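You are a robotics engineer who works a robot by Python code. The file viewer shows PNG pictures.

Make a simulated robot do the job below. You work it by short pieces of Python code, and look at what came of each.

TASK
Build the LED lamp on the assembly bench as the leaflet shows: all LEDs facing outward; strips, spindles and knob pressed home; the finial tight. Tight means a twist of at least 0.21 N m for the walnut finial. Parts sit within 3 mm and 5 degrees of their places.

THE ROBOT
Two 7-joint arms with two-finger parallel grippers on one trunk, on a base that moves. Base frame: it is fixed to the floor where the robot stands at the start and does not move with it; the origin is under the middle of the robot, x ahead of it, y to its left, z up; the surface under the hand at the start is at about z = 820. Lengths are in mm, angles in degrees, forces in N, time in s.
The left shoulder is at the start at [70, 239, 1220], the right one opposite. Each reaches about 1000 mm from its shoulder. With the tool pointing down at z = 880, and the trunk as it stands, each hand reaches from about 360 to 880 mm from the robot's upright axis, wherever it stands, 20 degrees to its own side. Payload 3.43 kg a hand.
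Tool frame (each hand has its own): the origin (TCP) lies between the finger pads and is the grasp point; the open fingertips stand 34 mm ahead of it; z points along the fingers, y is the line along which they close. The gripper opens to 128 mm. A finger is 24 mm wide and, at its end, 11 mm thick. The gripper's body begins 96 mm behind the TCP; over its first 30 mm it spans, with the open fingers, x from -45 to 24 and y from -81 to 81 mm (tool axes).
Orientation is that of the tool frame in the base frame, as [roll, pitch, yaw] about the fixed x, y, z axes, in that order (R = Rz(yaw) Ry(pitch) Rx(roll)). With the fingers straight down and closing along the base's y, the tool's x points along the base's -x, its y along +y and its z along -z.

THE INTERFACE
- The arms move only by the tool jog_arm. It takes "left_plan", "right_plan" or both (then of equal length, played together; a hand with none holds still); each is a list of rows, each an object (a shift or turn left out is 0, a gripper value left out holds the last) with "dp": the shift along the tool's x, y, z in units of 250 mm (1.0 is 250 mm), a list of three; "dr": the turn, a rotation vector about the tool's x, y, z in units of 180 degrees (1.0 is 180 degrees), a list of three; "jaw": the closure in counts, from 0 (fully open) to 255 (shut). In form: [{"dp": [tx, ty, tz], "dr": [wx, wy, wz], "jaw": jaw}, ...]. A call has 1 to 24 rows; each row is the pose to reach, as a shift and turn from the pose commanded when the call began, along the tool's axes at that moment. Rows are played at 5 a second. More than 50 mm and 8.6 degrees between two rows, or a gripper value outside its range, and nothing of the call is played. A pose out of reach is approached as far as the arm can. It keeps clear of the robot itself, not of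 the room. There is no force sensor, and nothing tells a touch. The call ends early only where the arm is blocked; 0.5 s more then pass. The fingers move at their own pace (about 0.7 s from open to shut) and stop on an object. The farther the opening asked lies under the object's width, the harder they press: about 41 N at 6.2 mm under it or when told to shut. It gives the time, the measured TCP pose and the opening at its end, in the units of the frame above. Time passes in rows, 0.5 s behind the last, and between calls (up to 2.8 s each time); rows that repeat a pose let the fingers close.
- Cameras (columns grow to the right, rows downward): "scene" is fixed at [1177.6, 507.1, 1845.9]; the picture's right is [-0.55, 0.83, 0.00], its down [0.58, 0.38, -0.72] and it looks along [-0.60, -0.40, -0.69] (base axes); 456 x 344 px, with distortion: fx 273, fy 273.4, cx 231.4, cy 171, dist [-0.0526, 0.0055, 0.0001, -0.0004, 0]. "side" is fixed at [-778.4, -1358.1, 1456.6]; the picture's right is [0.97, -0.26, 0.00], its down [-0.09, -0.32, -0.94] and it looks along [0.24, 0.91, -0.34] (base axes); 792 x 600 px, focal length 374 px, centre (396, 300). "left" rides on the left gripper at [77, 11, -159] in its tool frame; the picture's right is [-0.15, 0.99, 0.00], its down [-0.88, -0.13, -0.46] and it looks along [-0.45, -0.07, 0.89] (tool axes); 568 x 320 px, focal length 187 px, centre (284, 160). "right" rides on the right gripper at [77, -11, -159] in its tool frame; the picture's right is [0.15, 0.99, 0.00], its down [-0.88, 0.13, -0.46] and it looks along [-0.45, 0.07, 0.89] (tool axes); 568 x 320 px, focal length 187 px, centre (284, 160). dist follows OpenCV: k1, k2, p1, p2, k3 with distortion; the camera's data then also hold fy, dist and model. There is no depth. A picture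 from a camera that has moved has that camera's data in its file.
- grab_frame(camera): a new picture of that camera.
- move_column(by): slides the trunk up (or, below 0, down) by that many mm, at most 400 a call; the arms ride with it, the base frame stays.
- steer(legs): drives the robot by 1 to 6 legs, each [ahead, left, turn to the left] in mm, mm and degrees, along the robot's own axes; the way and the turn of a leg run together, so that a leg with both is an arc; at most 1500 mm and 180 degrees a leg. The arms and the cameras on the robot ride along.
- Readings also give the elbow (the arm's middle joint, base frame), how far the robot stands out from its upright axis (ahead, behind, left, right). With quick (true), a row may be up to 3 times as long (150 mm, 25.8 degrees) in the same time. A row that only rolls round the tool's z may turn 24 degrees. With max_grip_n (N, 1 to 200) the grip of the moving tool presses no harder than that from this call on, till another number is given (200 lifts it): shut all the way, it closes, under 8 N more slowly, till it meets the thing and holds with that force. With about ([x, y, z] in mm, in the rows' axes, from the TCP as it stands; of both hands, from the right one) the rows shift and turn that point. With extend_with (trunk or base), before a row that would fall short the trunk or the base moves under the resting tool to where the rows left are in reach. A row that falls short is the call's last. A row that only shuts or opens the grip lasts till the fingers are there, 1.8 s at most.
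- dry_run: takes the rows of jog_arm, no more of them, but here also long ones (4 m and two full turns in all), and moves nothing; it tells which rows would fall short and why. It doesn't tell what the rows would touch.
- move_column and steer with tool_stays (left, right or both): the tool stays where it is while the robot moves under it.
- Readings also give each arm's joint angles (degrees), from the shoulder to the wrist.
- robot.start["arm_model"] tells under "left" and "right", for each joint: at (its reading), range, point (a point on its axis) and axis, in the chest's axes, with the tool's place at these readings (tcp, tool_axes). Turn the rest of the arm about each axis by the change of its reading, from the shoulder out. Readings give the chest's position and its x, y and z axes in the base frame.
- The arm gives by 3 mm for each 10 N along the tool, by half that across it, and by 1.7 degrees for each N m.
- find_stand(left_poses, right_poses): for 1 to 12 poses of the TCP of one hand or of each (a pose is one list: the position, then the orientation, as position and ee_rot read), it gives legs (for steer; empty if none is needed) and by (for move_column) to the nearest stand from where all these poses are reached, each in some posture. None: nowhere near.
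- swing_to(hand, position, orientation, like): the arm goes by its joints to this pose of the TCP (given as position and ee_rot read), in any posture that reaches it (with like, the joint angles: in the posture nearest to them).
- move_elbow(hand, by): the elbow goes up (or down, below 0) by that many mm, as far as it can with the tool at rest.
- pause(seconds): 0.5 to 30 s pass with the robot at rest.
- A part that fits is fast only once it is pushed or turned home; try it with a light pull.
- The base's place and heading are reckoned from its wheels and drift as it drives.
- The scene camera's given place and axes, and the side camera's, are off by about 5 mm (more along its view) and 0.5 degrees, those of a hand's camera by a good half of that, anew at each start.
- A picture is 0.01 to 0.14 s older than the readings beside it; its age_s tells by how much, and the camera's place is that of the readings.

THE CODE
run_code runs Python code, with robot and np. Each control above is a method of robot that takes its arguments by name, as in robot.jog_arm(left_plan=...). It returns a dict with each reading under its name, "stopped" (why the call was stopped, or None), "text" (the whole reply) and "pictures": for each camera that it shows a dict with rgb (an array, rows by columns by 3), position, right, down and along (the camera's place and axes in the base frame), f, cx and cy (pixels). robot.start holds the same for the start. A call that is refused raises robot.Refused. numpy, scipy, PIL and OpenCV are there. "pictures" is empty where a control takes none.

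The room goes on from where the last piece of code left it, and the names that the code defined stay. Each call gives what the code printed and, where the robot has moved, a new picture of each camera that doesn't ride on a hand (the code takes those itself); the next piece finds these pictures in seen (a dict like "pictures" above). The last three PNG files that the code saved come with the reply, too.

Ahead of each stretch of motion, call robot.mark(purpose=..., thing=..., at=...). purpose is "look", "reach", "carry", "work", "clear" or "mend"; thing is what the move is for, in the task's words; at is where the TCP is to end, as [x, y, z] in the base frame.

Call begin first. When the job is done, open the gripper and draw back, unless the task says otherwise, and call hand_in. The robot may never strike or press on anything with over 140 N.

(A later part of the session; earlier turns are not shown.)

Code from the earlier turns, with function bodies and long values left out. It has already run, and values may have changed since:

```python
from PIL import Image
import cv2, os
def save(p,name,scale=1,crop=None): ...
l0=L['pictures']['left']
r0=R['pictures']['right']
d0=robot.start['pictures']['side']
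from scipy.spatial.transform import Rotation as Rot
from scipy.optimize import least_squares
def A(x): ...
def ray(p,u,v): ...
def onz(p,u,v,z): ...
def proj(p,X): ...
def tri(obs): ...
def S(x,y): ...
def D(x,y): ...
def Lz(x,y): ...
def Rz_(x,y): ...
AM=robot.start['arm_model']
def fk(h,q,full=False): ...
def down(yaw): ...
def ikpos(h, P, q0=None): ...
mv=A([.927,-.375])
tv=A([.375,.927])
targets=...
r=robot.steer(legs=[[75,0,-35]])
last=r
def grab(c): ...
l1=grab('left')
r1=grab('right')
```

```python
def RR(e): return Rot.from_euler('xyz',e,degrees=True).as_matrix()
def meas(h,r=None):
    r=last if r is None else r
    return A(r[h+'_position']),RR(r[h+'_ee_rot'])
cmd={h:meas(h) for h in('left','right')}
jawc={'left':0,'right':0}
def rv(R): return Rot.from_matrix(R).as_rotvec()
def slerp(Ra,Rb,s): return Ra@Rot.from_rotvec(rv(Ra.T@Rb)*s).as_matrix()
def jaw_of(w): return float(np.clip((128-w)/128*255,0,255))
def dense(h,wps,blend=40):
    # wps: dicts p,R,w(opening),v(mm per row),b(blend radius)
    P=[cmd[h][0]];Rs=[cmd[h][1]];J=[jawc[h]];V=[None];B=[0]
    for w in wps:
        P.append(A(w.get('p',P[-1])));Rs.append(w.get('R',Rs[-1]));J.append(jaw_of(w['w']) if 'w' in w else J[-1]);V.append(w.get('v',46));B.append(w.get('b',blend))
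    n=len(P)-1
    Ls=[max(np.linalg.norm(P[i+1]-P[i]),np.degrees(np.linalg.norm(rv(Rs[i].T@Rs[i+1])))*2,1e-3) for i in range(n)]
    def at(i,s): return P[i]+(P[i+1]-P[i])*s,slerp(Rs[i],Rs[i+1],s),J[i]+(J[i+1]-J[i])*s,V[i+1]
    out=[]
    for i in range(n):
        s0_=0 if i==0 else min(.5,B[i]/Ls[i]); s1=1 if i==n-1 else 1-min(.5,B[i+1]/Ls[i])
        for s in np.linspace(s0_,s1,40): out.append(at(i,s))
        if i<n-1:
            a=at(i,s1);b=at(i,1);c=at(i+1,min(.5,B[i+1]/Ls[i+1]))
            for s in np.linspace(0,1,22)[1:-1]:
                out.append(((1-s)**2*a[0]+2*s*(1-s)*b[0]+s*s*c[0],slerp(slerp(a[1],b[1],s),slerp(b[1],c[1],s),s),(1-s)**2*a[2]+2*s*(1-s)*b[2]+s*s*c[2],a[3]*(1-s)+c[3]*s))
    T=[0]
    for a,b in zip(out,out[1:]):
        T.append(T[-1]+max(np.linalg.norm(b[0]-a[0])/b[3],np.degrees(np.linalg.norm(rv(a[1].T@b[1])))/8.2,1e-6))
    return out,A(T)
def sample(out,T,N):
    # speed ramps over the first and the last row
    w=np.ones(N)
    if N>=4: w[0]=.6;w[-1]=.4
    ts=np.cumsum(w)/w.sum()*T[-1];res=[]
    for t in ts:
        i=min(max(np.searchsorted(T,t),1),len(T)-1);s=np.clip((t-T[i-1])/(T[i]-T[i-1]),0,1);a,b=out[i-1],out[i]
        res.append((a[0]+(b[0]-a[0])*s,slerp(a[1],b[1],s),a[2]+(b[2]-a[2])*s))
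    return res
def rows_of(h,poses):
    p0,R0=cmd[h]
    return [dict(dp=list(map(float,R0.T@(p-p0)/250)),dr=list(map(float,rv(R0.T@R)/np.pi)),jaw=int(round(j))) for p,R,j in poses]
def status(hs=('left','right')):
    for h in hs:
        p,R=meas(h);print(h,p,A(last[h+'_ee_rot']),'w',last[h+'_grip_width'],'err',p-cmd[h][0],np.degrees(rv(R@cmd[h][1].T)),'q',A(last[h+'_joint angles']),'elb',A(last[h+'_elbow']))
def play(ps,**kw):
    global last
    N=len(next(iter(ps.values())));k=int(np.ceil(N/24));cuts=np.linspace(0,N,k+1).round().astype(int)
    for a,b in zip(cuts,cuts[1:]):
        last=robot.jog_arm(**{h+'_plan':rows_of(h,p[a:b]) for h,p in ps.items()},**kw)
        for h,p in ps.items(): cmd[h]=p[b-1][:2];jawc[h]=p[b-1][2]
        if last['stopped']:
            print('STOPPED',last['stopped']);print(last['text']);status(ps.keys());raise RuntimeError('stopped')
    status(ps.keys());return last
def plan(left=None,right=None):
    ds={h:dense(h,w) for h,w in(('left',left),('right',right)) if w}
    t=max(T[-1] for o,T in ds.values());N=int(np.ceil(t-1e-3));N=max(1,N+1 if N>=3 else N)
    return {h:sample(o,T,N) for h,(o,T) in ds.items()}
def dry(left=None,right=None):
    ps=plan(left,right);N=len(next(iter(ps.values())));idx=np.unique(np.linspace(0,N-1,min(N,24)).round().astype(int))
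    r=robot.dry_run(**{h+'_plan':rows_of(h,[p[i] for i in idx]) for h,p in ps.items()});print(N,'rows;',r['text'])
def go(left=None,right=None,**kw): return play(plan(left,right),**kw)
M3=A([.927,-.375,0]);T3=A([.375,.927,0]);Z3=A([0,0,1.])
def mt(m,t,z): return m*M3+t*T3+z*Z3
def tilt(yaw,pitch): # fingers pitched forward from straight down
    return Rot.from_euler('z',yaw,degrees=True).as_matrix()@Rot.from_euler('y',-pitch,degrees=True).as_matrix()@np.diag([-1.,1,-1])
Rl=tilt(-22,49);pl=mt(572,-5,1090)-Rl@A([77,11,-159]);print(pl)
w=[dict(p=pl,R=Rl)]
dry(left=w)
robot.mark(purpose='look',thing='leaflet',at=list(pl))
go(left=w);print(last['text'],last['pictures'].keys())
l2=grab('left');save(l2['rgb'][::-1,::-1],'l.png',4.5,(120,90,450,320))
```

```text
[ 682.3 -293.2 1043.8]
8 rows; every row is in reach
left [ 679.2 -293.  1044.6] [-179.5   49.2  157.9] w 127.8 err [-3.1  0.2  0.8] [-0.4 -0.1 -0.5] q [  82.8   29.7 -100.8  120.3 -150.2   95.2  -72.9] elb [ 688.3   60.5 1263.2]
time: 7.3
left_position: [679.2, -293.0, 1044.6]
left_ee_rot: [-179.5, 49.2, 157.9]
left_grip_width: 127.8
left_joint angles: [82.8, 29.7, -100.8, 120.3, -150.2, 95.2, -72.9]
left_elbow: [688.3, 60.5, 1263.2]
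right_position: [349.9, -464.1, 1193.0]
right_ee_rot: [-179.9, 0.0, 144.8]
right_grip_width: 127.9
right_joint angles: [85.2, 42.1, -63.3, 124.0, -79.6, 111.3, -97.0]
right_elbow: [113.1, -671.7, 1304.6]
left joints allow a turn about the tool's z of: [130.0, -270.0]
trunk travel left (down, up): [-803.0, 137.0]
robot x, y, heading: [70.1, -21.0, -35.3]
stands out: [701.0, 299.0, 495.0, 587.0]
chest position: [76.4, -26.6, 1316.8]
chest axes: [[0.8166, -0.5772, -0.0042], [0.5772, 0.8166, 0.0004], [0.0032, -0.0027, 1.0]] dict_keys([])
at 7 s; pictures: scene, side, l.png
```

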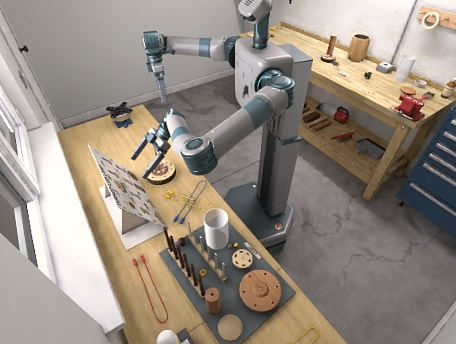

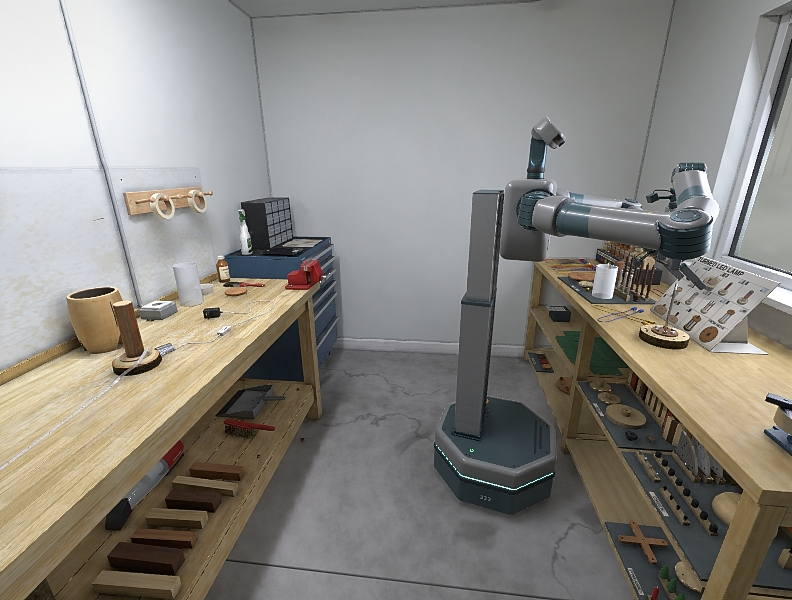

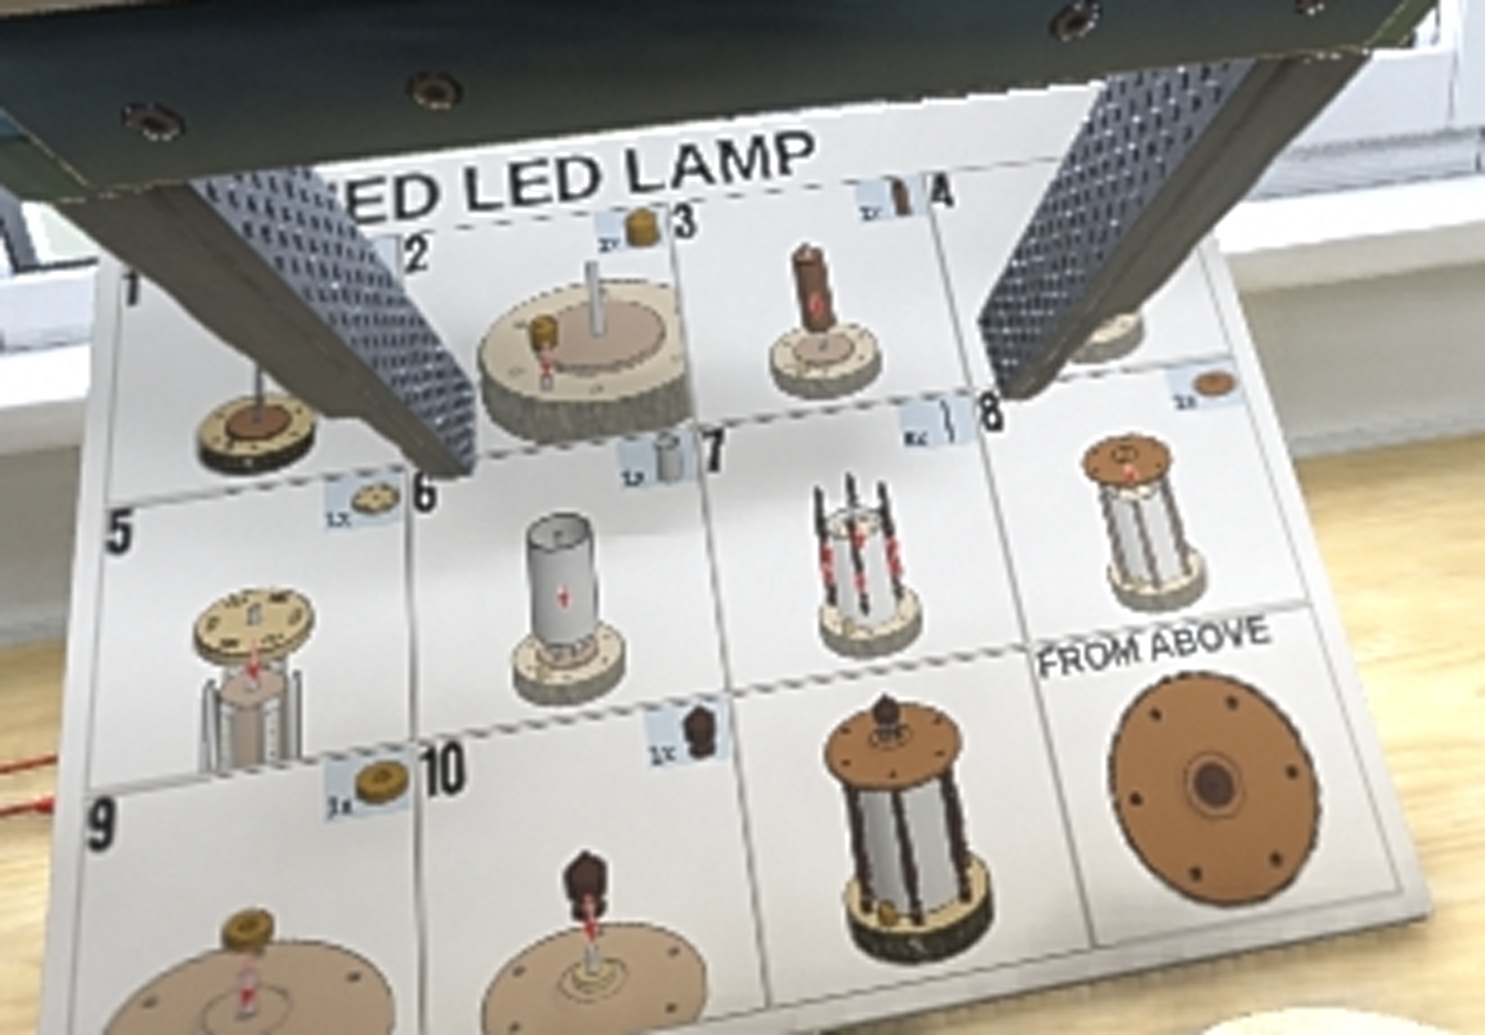

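```python
def grabn(c,n=3):
    ps=[grab(c) for i in range(n)]
    p=dict(ps[-1]);p['rgb']=np.mean([q['rgb'] for q in ps],0).round().astype(np.uint8)
    return p
l2b=grabn('left',4);print(l2['position'],l2b['position'],np.abs(l2['rgb'].astype(int)-l2b['rgb']).mean())
def camR(p): return np.stack([A(p['right']),A(p['down']),A(p['along'])],1)
CT={}
for h,p in(('left',l0),('right',r0)):
    P,R=meas(h,robot.start);CT[h]=(R.T@(A(p['position'])-P),R.T@camR(p));print(CT[h][0],np.round(CT[h][1].T,4).tolist())
def tcp_from(p,h):
    R=camR(p)@CT[h][1].T;R=Rot.from_matrix(R).as_matrix();return A(p['position'])-R@CT[h][0],R
P,R=tcp_from(l2b,'left');print(P-cmd['left'][0],np.degrees(rv(R@cmd['left'][1].T)))
im=l2b['rgb'][::-1,::-1]
save(im,'l.png',9,(200,120,350,250))
save(im,'l2.png',9,(130,190,290,320))
save(im,'l3.png',9,(280,165,440,320))
```

```text
[ 527.4 -217.5 1092.7] [ 527.4 -217.5 1092.7] 10.863339935446009
[  76.2   10.6 -160.2] [[-0.1446, 0.9895, 0.0001], [-0.88, -0.1284, -0.4574], [-0.4526, -0.0663, 0.8892]]
[  79.4  -11.8 -157.9] [[0.1453, 0.9894, -0.0024], [-0.8799, 0.128, -0.4575], [-0.4523, 0.0685, 0.8892]]
[-1.   0.6  1.5] [-0.2 -0.  -0.4]
at 7 s; pictures: l.png, l2.png, l3.png
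```

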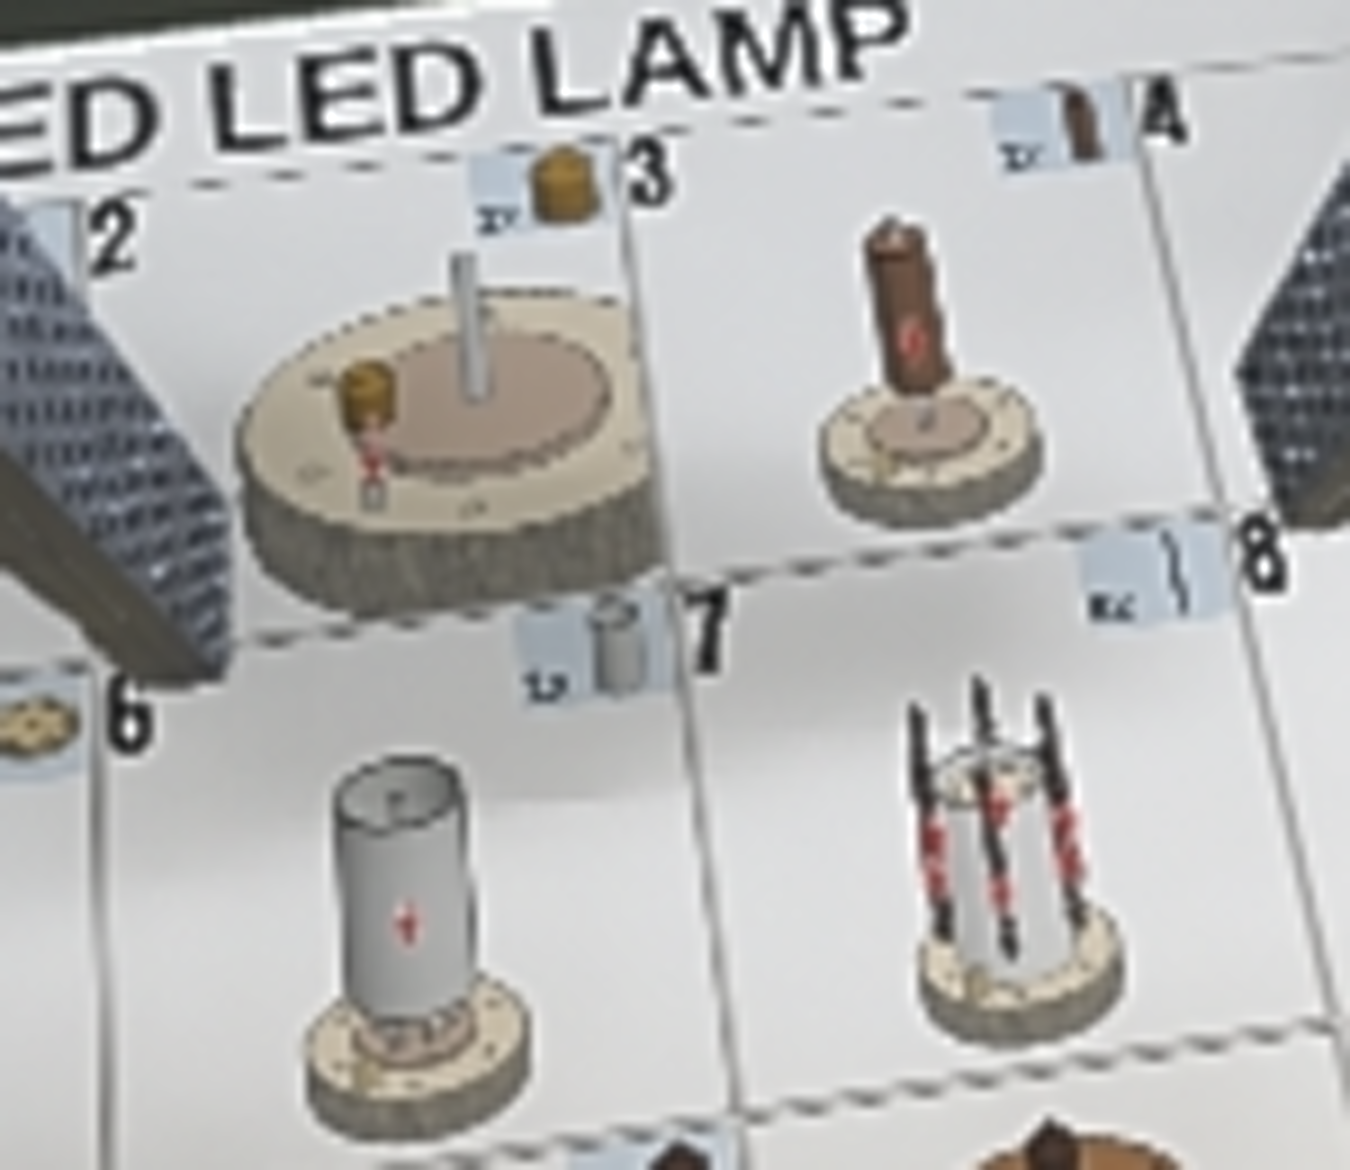

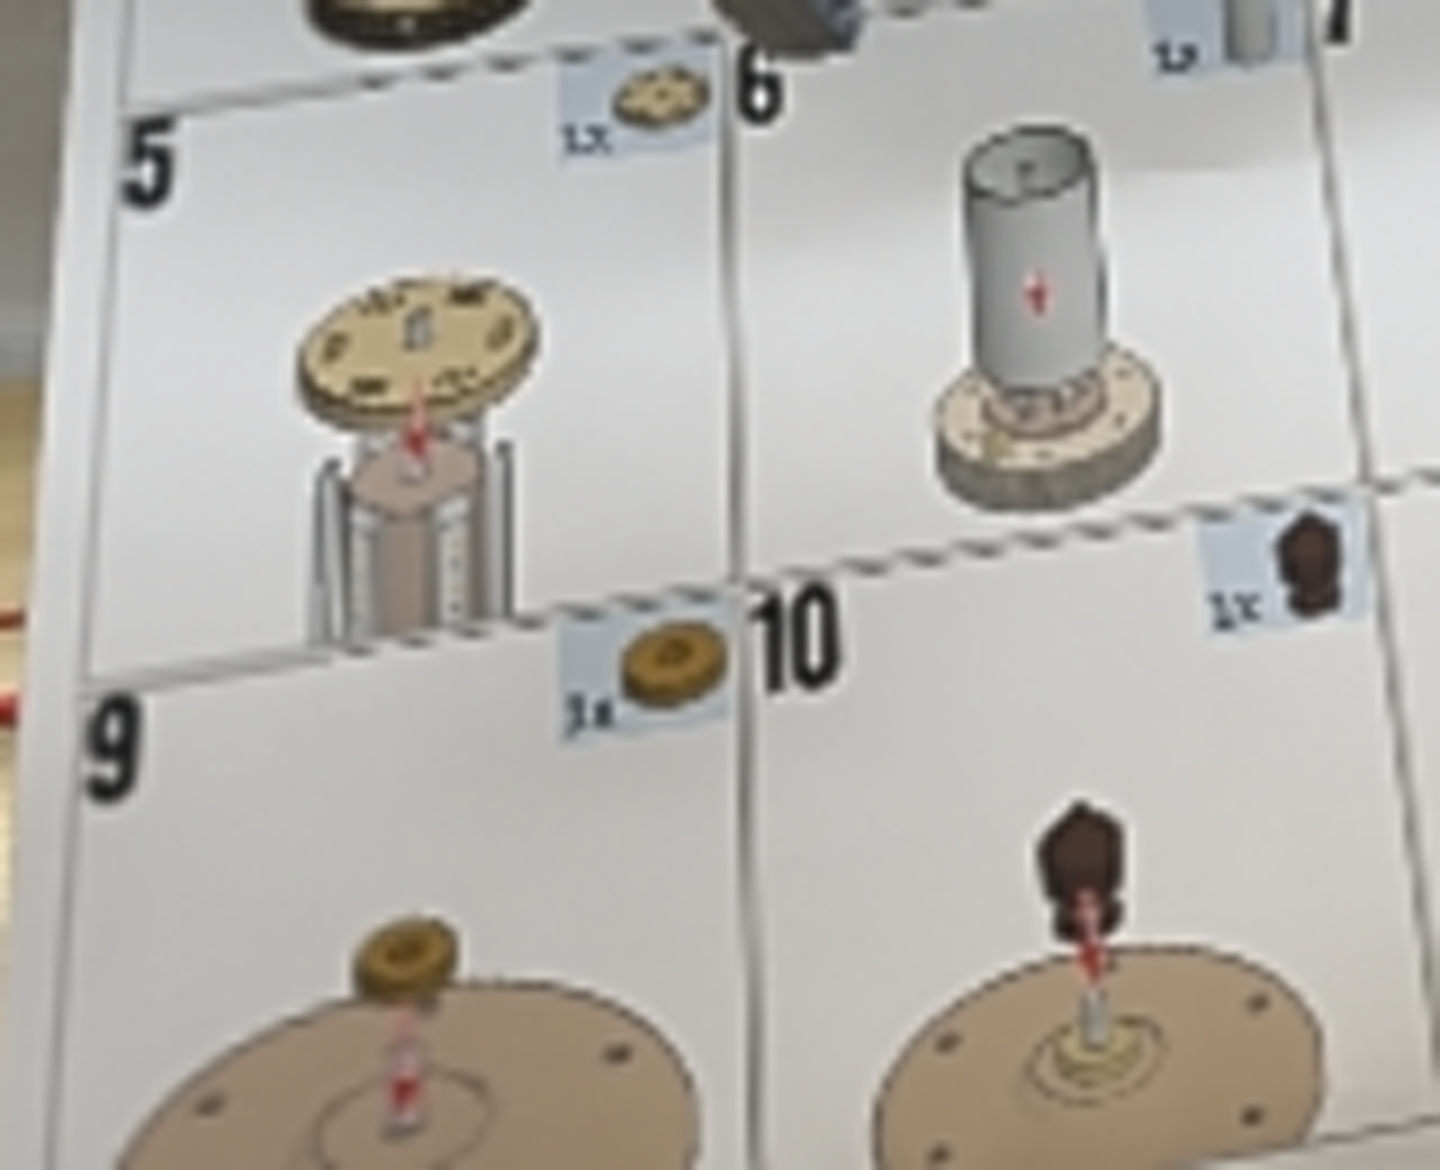

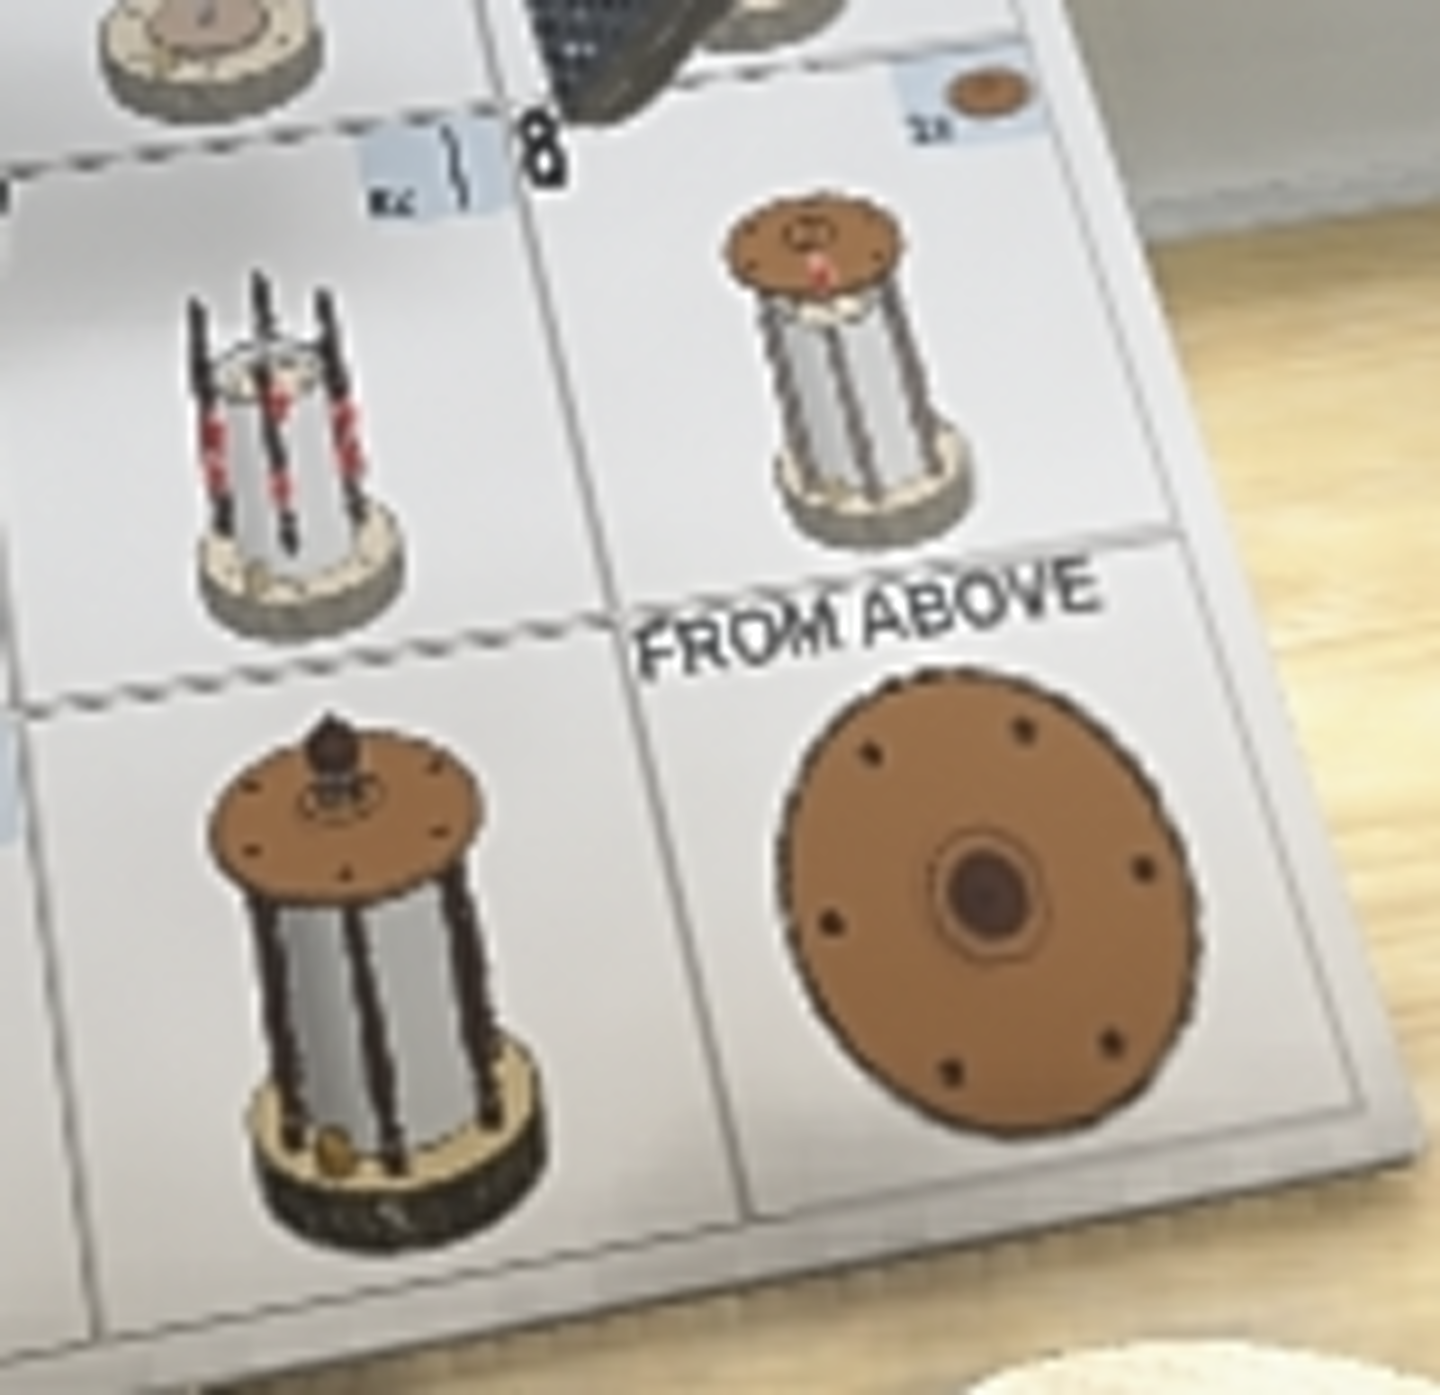

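```python
np.set_printoptions(precision=2,suppress=True,linewidth=170)
for h,p,rr in(('left',l0,robot.start),('left',l1,r),('left',l2,last),('right',r0,robot.start),('right',r1,r),('right',grab('right'),last)):
    P,R=meas(h,rr)
    Pc,Rc=fk(h,rr[h+'_joint angles']);C=A(rr['chest axes']).T;Pf=C@Pc+A(rr['chest position']);Rf=C@Rc
    print(h,R.T@(A(p['position'])-P),np.degrees(rv(R.T@camR(p)@CT[h][1].T)),' fk-reading',Pf-P,np.degrees(rv(Rf@R.T)),' cam-fk',Rf.T@(A(p['position'])-Pf))
r1b=grabn('right')
save(l1,'l.png',9,(330,20,500,150))
save(r1b,'r.png',9,(300,100,400,180))
save(seen['side'],'d.png',9,(585,240,700,355))
```

```text
left [  76.18   10.6  -160.17] [-0. -0. -0.]  fk-reading [-4.45  0.13  3.36] [-0.04 -0.17  0.02]  cam-fk [  71.26   10.4  -157.04]
left [  77.23   12.15 -160.51] [0.09 0.07 0.38]  fk-reading [-3.75  2.21  2.59] [-0.26 -0.13 -0.28]  cam-fk [  72.24   11.74 -158.29]
left [  74.05   11.45 -159.51] [-0.16  0.13  0.09]  fk-reading [-1.94  2.57  3.6 ] [-0.01 -0.18  0.25]  cam-fk [  74.49   10.6  -155.24]
right [  79.38  -11.78 -157.94] [-0. -0.  0.]  fk-reading [-5.08  0.44  2.63] [ 0.09 -0.19 -0.03]  cam-fk [  73.77  -12.   -155.59]
right [  76.59  -11.23 -159.38] [ 0.05  0.3  -0.1 ]  fk-reading [-2.13  1.16  2.75] [ 0.03 -0.14 -0.02]  cam-fk [  73.91  -10.69 -156.79]
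right [  76.73  -11.21 -159.38] [ 0.05  0.27 -0.1 ]  fk-reading [-2.63  1.71  2.63] [ 0.04 -0.23 -0.06]  cam-fk [  73.14  -10.71 -157.  ]
at 7 s; pictures: l.png, r.png, d.png
```

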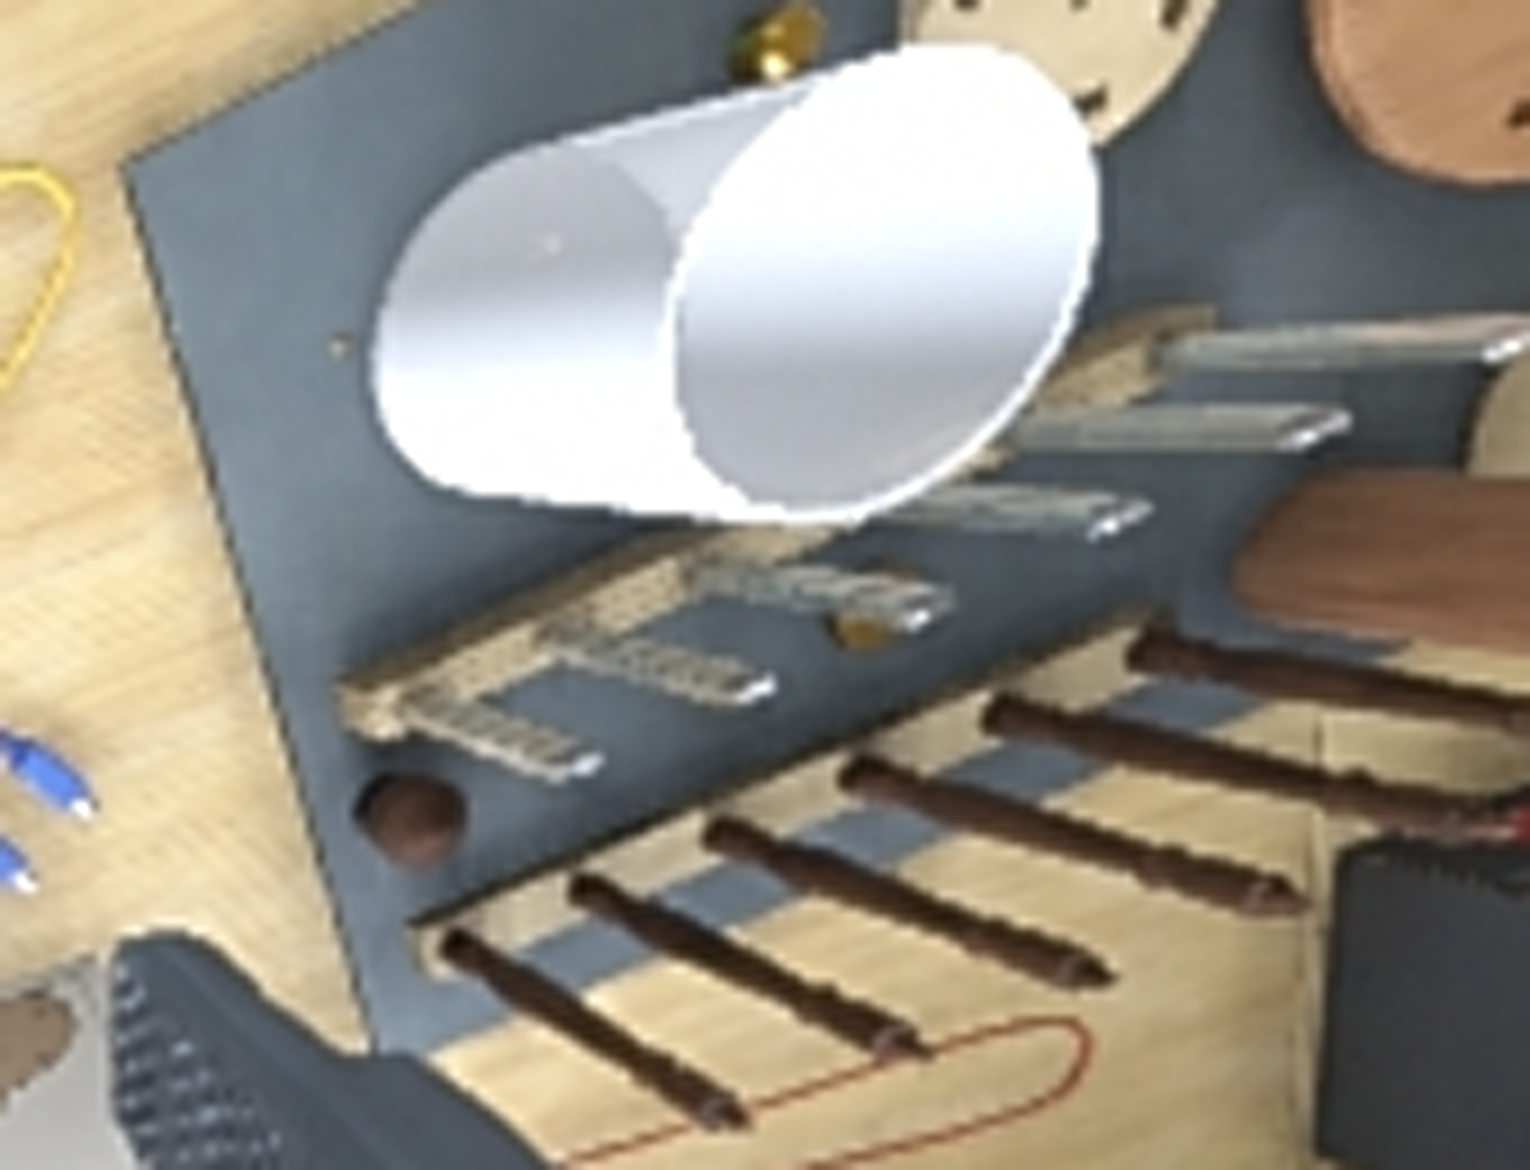

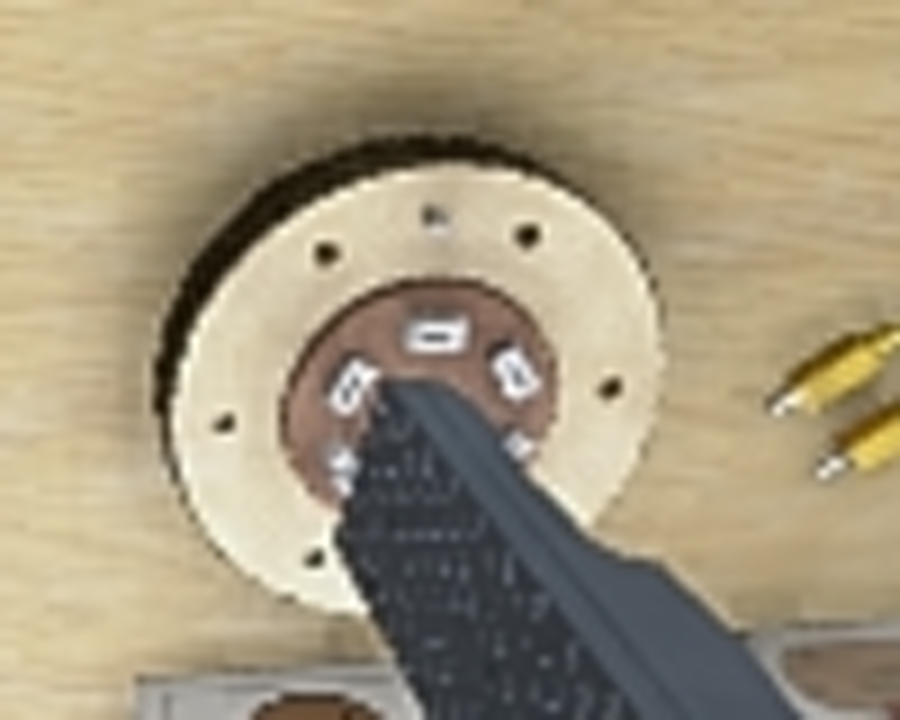

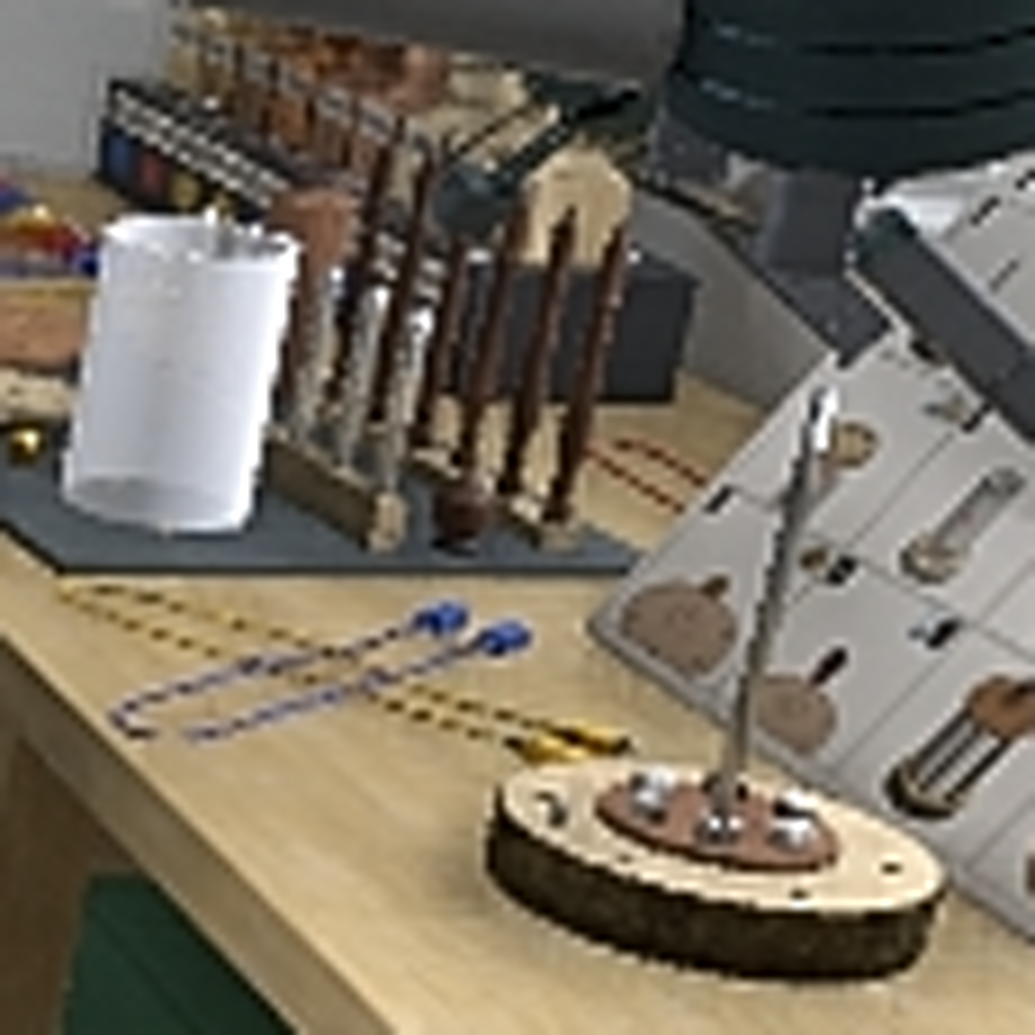

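```python
from PIL import ImageDraw
def zoom(p,name,c,half=30,scale=None,pts=(),lines=(),gamma=1,grid=10,ret=False,interp=cv2.INTER_CUBIC):
    # c: pixel (u,v) or 3D point; labelled ticks in source pixel coordinates
    c=proj(p,c)[0] if len(c)==3 else A(c)
    hx,hy=(half,half) if np.isscalar(half) else half
    scale=scale or int(1000/(2*max(hx,hy)))
    x0,y0=int(round(c[0]-hx)),int(round(c[1]-hy))
    im=np.asarray(p['rgb']).astype(np.float32)
    Mx=np.array([[1/scale,0,x0+.5/scale-.5],[0,1/scale,y0+.5/scale-.5]])
    o=cv2.warpAffine(im,Mx,(2*hx*scale,2*hy*scale),flags=interp|cv2.WARP_INVERSE_MAP)
    o=(np.clip(o/255,0,1)**gamma*255).astype(np.uint8);I=Image.fromarray(o);d=ImageDraw.Draw(I)
    f=lambda u,v:((u-x0+.5)*scale-.5,(v-y0+.5)*scale-.5)
    for u in range((x0//grid+1)*grid,x0+2*hx,grid):
        x,_=f(u,0);d.line([x,0,x,10],fill=(255,0,0));d.text((x+2,10),str(u),fill=(255,0,0))
    for v in range((y0//grid+1)*grid,y0+2*hy,grid):
        _,y=f(0,v);d.line([0,y,10,y],fill=(255,0,0));d.text((12,y-5),str(v),fill=(255,0,0))
    for X in pts:
        uv=proj(p,X)[0] if len(X)==3 else X;x,y=f(*uv);d.line([x-5,y,x+5,y],fill=(0,255,0));d.line([x,y-5,x,y+5],fill=(0,255,0))
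    for Ln in lines:
        Ln=A(Ln);uv=proj(p,Ln) if Ln.shape[1]==3 else Ln;d.line([f(*q) for q in uv],fill=(0,255,255),width=1)
    print(name,'origin',x0,y0,'scale',scale)
    ZI[name]=(p,x0,y0,scale)
    if ret: return I
    I.save(name)
ZI={}
def Zp(name,x,y):
    p,x0,y0,s=ZI[name];return (p,x0+(x+.5)/s-.5,y0+(y+.5)/s-.5)
def blob(p,u,v,rad=3,dark=True):
    g=np.asarray(p['rgb']).astype(float).mean(2)
    for it in range(3):
        iu,iv=int(round(u)),int(round(v));R_=int(np.ceil(rad))+2
        w=g[iv-R_:iv+R_+1,iu-R_:iu+R_+1];yy,xx=np.mgrid[iv-R_:iv+R_+1,iu-R_:iu+R_+1];rr=np.hypot(xx-u,yy-v)
        bg=np.median(w[(rr>rad)&(rr<rad+1.5)]);d=(bg-w) if dark else (w-bg)
        d=np.clip(d-0.15*d[rr<=rad].max(),0,None)*(rr<=rad);u,v=(d*xx).sum()/d.sum(),(d*yy).sum()/d.sum()
    return (p,u,v)
zoom(l1,'l.png',(231,131),30)
zoom(r1b,'r.png',(346,142),34)
```

```text
l.png origin 201 101 scale 16
r.png origin 312 108 scale 14
at 7 s; pictures: l.png, r.png
```

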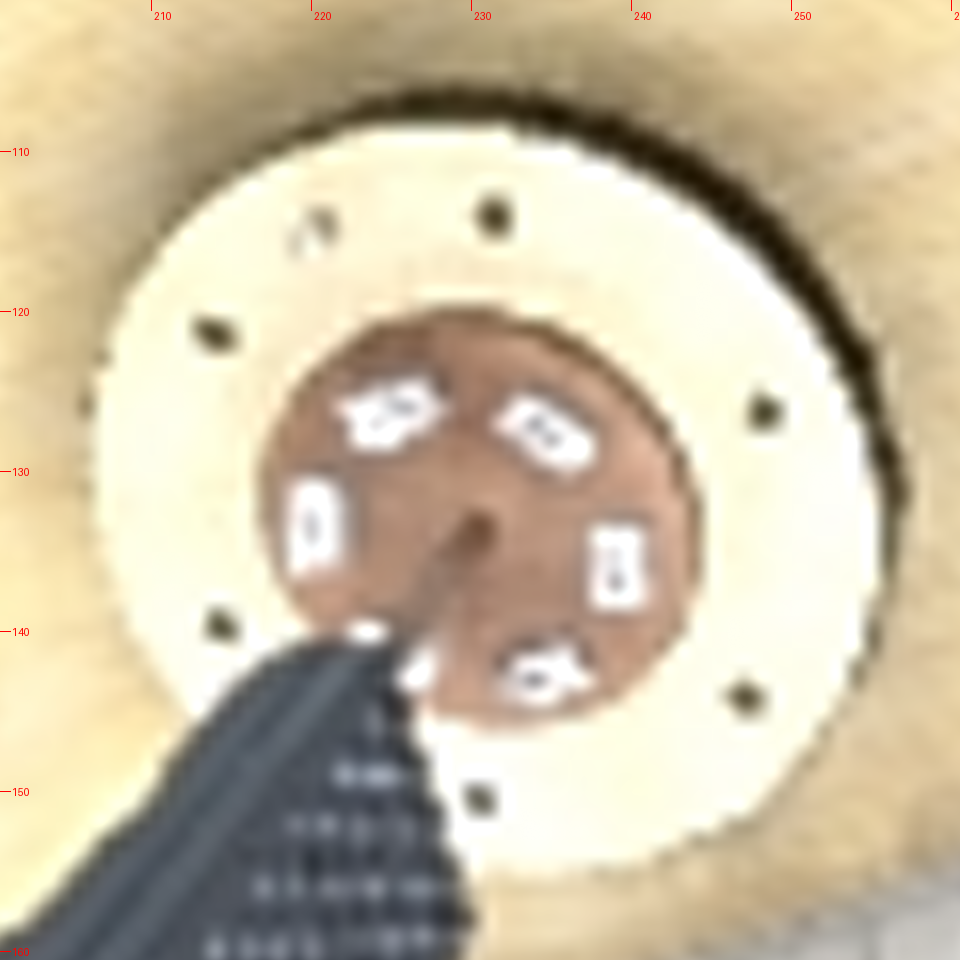

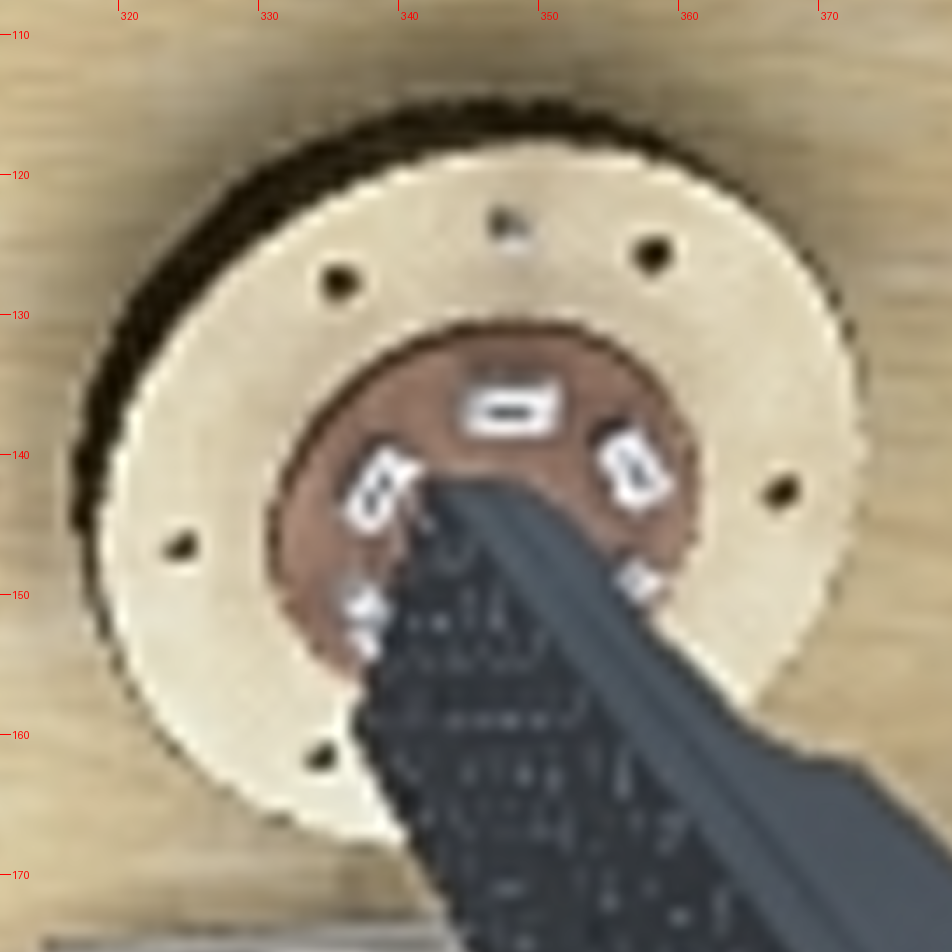

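```python
hl=[blob(*Zp('l.png',*q),2.5) for q in [(493,217),(764,411),(745,697),(480,799),(221,626),(214,333)]]
hr=[blob(*Zp('r.png',*q),2.5) if q else None for q in [(652,255),(781,491),None,(320,757),(181,547),(339,283)]]
H=[]
for a,b in zip(hl,hr):
    if b: X,e=tri([a,b]);print(X,e);H.append(X)
zb=np.mean(H,0)[2]
HL=np.array([onz(*a,zb) for a in hl]);c=HL.mean(0);print(c,np.linalg.norm(HL-c,axis=1),np.degrees(np.arctan2(*(HL-c)[:,1::-1].T)))
for n,a,b in [('s0',(390,413),(510,411)),('s1',(544,434),(633,470)),('s5',(314,524),(380,489)),('shaft',(322,222),(505,222))]:
    X,e=tri([Zp('l.png',*a),Zp('r.png',*b)]);print(n,X,e,np.linalg.norm((X-c)[:2]),np.degrees(np.arctan2(*(X-c)[1::-1])))
print('rim',[np.linalg.norm(onz(*Zp('l.png',*q),zb)-c) for q in [(92,480),(430,120),(882,530),(540,880)]])
print('plinth',[np.linalg.norm((onz(*Zp('l.png',*q),zb+4)-c)[:2]) for q in [(258,490),(450,315),(695,540),(520,730)]])
print('knob',tri([Lz(752,415),(l1,330+775/9,20+45/9),(r1,1410/2.5,240/2.5)]))
print('table',tri([(l1,860/2.5,97/2.5),(r1,1242/2.5,214/2.5)]),tri([(l1,826/2.5,288/2.5),(r1,1106/2.5,379/2.5)]))
```

```text
[ 506.21 -314.02  851.57] [0.6, 0.6]
[ 566.58 -305.24  852.45] [0.8, 0.8]
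[ 580.71 -409.66  853.9 ] [0.2, 0.2]
[ 521.29 -418.4   852.76] [0.6, 0.6]
[ 483.66 -370.71  851.88] [0.3, 0.3]
[ 544.02 -362.16  852.51] [60.84 60.93 60.88 60.98 60.52 60.66] [ 127.83   67.62    8.01  -52.61 -112.48 -171.94]
s0 [ 516.69 -351.57  867.89] [0.3, 0.3] 29.309170625113534 158.82548064558256
s1 [ 539.48 -333.69  867.83] [0.3, 0.3] 28.823381175081266 99.05036719686895
s5 [ 520.44 -379.59  868.27] [0.2, 0.2] 29.3234859266355 -143.5308816816883
shaft [ 485.07 -337.87  854.34] [0.2, 0.2] 63.75737578022882 157.6088137610431
rim [np.float64(77.31814123118164), np.float64(78.18392843322886), np.float64(77.98397826123569), np.float64(78.71897076722459)]
plinth [np.float64(43.695963081811726), np.float64(42.4840707368394), np.float64(41.637240014366505), np.float64(43.029995824222006)]
knob (array([685.63, 200.85, 833.37]), [1.5, 3.3, 4.2])
table (array([585.07,  56.68, 814.38]), [3.4, 3.4]) (array([724.21, -96.87, 818.46]), [4.2, 4.2])
at 7 s; pictures: none, as the robot has not moved
```

```python
LC=A([544.0,-362.2,852.5])
def pol(r,a,z,c=None):
    c=LC if c is None else c
    return A([c[0]+r*np.cos(np.radians(a)),c[1]+r*np.sin(np.radians(a)),z])
def orth(R): return Rot.from_matrix(R).as_matrix()
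CT0={'left':(A([77,11,-159]),orth(CT['left'][1])),'right':(A([77,-11,-159]),orth(CT['right'][1]))}
def campose(h,P,R,ct=None):
    t,Q=(ct or CT0)[h];Q=R@Q
    return dict(position=P+R@t,right=Q[:,0],down=Q[:,1],along=Q[:,2],f=187.1,cx=284.,cy=160.)
def boxpts(x,y,z,n=4): return np.stack(np.meshgrid(np.linspace(*x,n),np.linspace(*y,n+2),np.linspace(*z,n)),-1).reshape(-1,3)
GP=np.vstack([boxpts((-12,12),(-16,16),(-96,34)),boxpts((-45,24),(-81,81),(-126,-96)),boxpts((-50,50),(-70,70),(-280,-126)),boxpts((55,105),(-55,35),(-190,-150))])
key=[pol(68,a,852) for a in range(8,360,60)]+[pol(66,a,1040) for a in range(8,360,60)]+[pol(0,0,1085),pol(0,0,950)]
key=A(key)
from scipy.optimize import minimize
def cost(x,show=False):
    P=x[:3]*100;R=Rot.from_rotvec(x[3:]).as_matrix();c=campose('right',P,R)
    d=(key-c['position'])@c['along']
    if d.min()<20: return 1e4-d.min()
    uv=proj(c,key);u,v=uv.T
    pen=np.maximum(0,8-v).sum()+np.maximum(0,8-u).sum()+np.maximum(0,u-560).sum()+np.maximum(0,v-(185+(u-130)*.1)).sum()
    pen+=np.maximum(0,np.minimum(v-122,30+(v-130)*.35-abs(u-284))).sum()
    G=GP@R.T+P;rr=np.linalg.norm(G[:,:2]-LC[:2],axis=1)
    need=np.interp(G[:,2],[1030,1070],[105,205])
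    pen+=np.maximum(0,need-rr).max()+np.maximum(0,850-G[:,2]).max()
    az=np.degrees(np.arctan2(*(c['position']-LC)[1::-1]));pen+=abs(az+142)*1.0
    if show: print(P,Rot.from_matrix(R).as_euler('xyz',degrees=True),'z',R[:,2],'x',R[:,0],'cam',c['position'],'az',az,'depth',d.mean(),'pen',pen,uv.round(0).tolist())
    return d.mean()+3*pen
rng=np.random.default_rng(0);res=[]
for k in range(24):
    zc=A([np.cos(np.radians(38)),np.sin(np.radians(38)),-.3])+rng.normal(size=3)*.25;zc/=np.linalg.norm(zc)
    xx=np.cross(zc,rng.normal(size=3));xx/=np.linalg.norm(xx);R=np.stack([xx,np.cross(zc,xx),zc],1)
    P=pol(280,-142,1020)-R@CT0['right'][0]
    o=minimize(cost,np.r_[P/100,rv(R)],method='Nelder-Mead',options=dict(maxfev=2500,adaptive=True));res.append((o.fun,o.x))
res.sort(key=lambda a:a[0])
for f_,x in res[:8]: print(round(f_));cost(x,True)
```

```text
217
[ 402.53 -376.15  909.18] [-131.25   22.23  -65.84] z [ 0.58  0.54 -0.61] x [ 0.38 -0.84 -0.38] cam [ 346.77 -526.19  984.75] az -140.2585671056229 depth 211.45923067094847 pen 1.7414524240272726 [[219.0, 50.0], [238.0, 95.0], [263.0, 115.0], [278.0, 92.0], [257.0, 26.0], [222.0, 8.0], [67.0, 99.0], [112.0, 150.0], [129.0, 185.0], [98.0, 178.0], [14.0, 97.0], [8.0, 56.0], [16.0, 157.0], [174.0, 96.0]]
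233
[ 474.56 -524.13  892.9 ] [126.24   5.54 130.09] z [ 0.65  0.48 -0.59] x [-0.64  0.76 -0.1 ] cam [ 316.83 -545.99  970.19] az -141.02642090750717 depth 230.1208869849822 pen 0.9735790924928267 [[341.0, 92.0], [357.0, 50.0], [356.0, 11.0], [329.0, 30.0], [310.0, 91.0], [321.0, 113.0], [467.0, 134.0], [505.0, 83.0], [558.0, 40.0], [560.0, 74.0], [490.0, 153.0], [456.0, 166.0], [560.0, 130.0], [407.0, 88.0]]
236
[ 403.75 -359.77 1013.56] [-79.3  -40.59 -45.45] z [0.62 0.78 0.14] x [ 0.53 -0.54  0.65] cam [ 340.54 -521.16 1049.44] az -141.99996722552967 depth 235.89549560781364 pen 7.045095827606929e-05 [[436.0, 144.0], [392.0, 164.0], [378.0, 193.0], [412.0, 213.0], [483.0, 191.0], [488.0, 149.0], [369.0, 38.0], [328.0, 74.0], [304.0, 96.0], [320.0, 85.0], [385.0, 30.0], [408.0, 8.0], [325.0, 24.0], [388.0, 119.0]]
237
[ 401.57 -377.5  1007.42] [-70.97  -0.   -52.51] z [0.75 0.58 0.33] x [ 0.61 -0.79  0.  ] cam [ 326.33 -532.26  965.97] az -141.9998731464202 depth 237.27634750922547 pen 0.05667834532368943 [[448.0, 64.0], [423.0, 115.0], [426.0, 149.0], [464.0, 136.0], [513.0, 56.0], [493.0, 22.0], [311.0, 46.0], [303.0, 91.0], [290.0, 116.0], [280.0, 97.0], [289.0, 30.0], [308.0, 8.0], [268.0, 63.0], [366.0, 80.0]]
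238
[ 401.15 -365.09  903.39] [-123.6    24.87  -69.98] z [ 0.7  0.5 -0.5] x [ 0.31 -0.85 -0.42] cam [ 320.35 -512.37  959.16] az -146.12092852426213 depth 226.08220482572534 pen 4.121112663405057 [[232.0, 56.0], [251.0, 97.0], [272.0, 116.0], [281.0, 89.0], [256.0, 24.0], [228.0, 13.0], [99.0, 105.0], [135.0, 150.0], [143.0, 181.0], [105.0, 171.0], [38.0, 97.0], [48.0, 68.0], [52.0, 153.0], [183.0, 98.0]]
240
[ 403.71 -361.07 1015.46] [-83.25 -43.02 -42.41] z [0.61 0.79 0.09] x [ 0.54 -0.49  0.68] cam [ 341.83 -520.15 1062.32] az -141.9999287924731 depth 240.13635345706862 pen 7.120752690070731e-05 [[428.0, 145.0], [385.0, 163.0], [371.0, 191.0], [404.0, 212.0], [470.0, 193.0], [477.0, 153.0], [371.0, 38.0], [327.0, 72.0], [304.0, 94.0], [322.0, 87.0], [390.0, 36.0], [412.0, 11.0], [328.0, 22.0], [386.0, 121.0]]
242
[ 347.91 -393.04  928.65] [-141.73   33.49  -72.75] z [ 0.46  0.6  -0.65] x [ 0.25 -0.8  -0.55] cam [ 302.7  -550.38  995.96] az -142.05071310153102 depth 241.8825117893272 pen 0.05071310153101649 [[180.0, 48.0], [209.0, 85.0], [236.0, 99.0], [240.0, 73.0], [204.0, 18.0], [170.0, 8.0], [62.0, 123.0], [114.0, 159.0], [138.0, 182.0], [112.0, 176.0], [30.0, 124.0], [8.0, 95.0], [42.0, 176.0], [152.0, 99.0]]
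245
[ 400.77 -374.56 1007.41] [-72.57 -10.94 -54.57] z [0.74 0.6  0.29] x [ 0.57 -0.8   0.19] cam [ 322.4  -531.76  985.57] az -142.5781121967506 depth 243.70709066386732 pen 0.5781121967505953 [[442.0, 93.0], [412.0, 135.0], [410.0, 167.0], [449.0, 163.0], [505.0, 99.0], [490.0, 64.0], [321.0, 47.0], [304.0, 90.0], [289.0, 113.0], [287.0, 93.0], [309.0, 27.0], [327.0, 9.0], [276.0, 55.0], [369.0, 92.0]]
at 7 s; pictures: none, as the robot has not moved
```

```python
Pobs=A([474.6,-524.1,895.]);Robs=RR([126.24,5.54,130.09])
wr=[dict(p=[420,-540,1020],R=slerp(cmd['right'][1],Robs,.65),w=40),dict(p=Pobs,R=Robs,w=6)]
wl=[dict(p=mt(650,60,1110),R=tilt(-22,20)),dict(p=mt(620,230,1075),R=tilt(-30,5))]
dry(left=wl,right=wr)
robot.mark(purpose='reach',thing='brass knob',at=list(wl[-1]['p']))
go(left=wl,right=wr)
LOG=[]
def snap(h,n=3):
    p=grabn(h,n);p['h']=h;p['cmd']=cmd[h];p['read']=meas(h);p['w']=last[h+'_grip_width'];p['q']=last[h+'_joint angles'];LOG.append(p);p['id']=len(LOG)-1;return p
l3=snap('left');r3=snap('right')
save(l3,'l.png',2.5);save(r3,'r.png',2.5)
```

```text
9 rows; every row is in reach
left [ 659.2  -19.  1076.8] [-179.6    5.   149.9] w 127.8 err [-1.79  0.29  1.8 ] [-0.34  0.2  -0.13] q [  88.5   67.4  -88.   129.2  -94.8   88.5 -113.1] elb [ 648.1  332.8 1309.4]
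right [ 474.  -523.7  897.5] [126.2   5.2 129.9] w 4.8 err [-0.6  0.4  2.5] [ 0.29  0.19 -0.19] q [  40.6   49.3  -59.9   94.8  -79.7   41.  -150.4] elb [ -15.9 -629.2 1096.2]
at 11 s; pictures: scene, side, l.png, r.png
```

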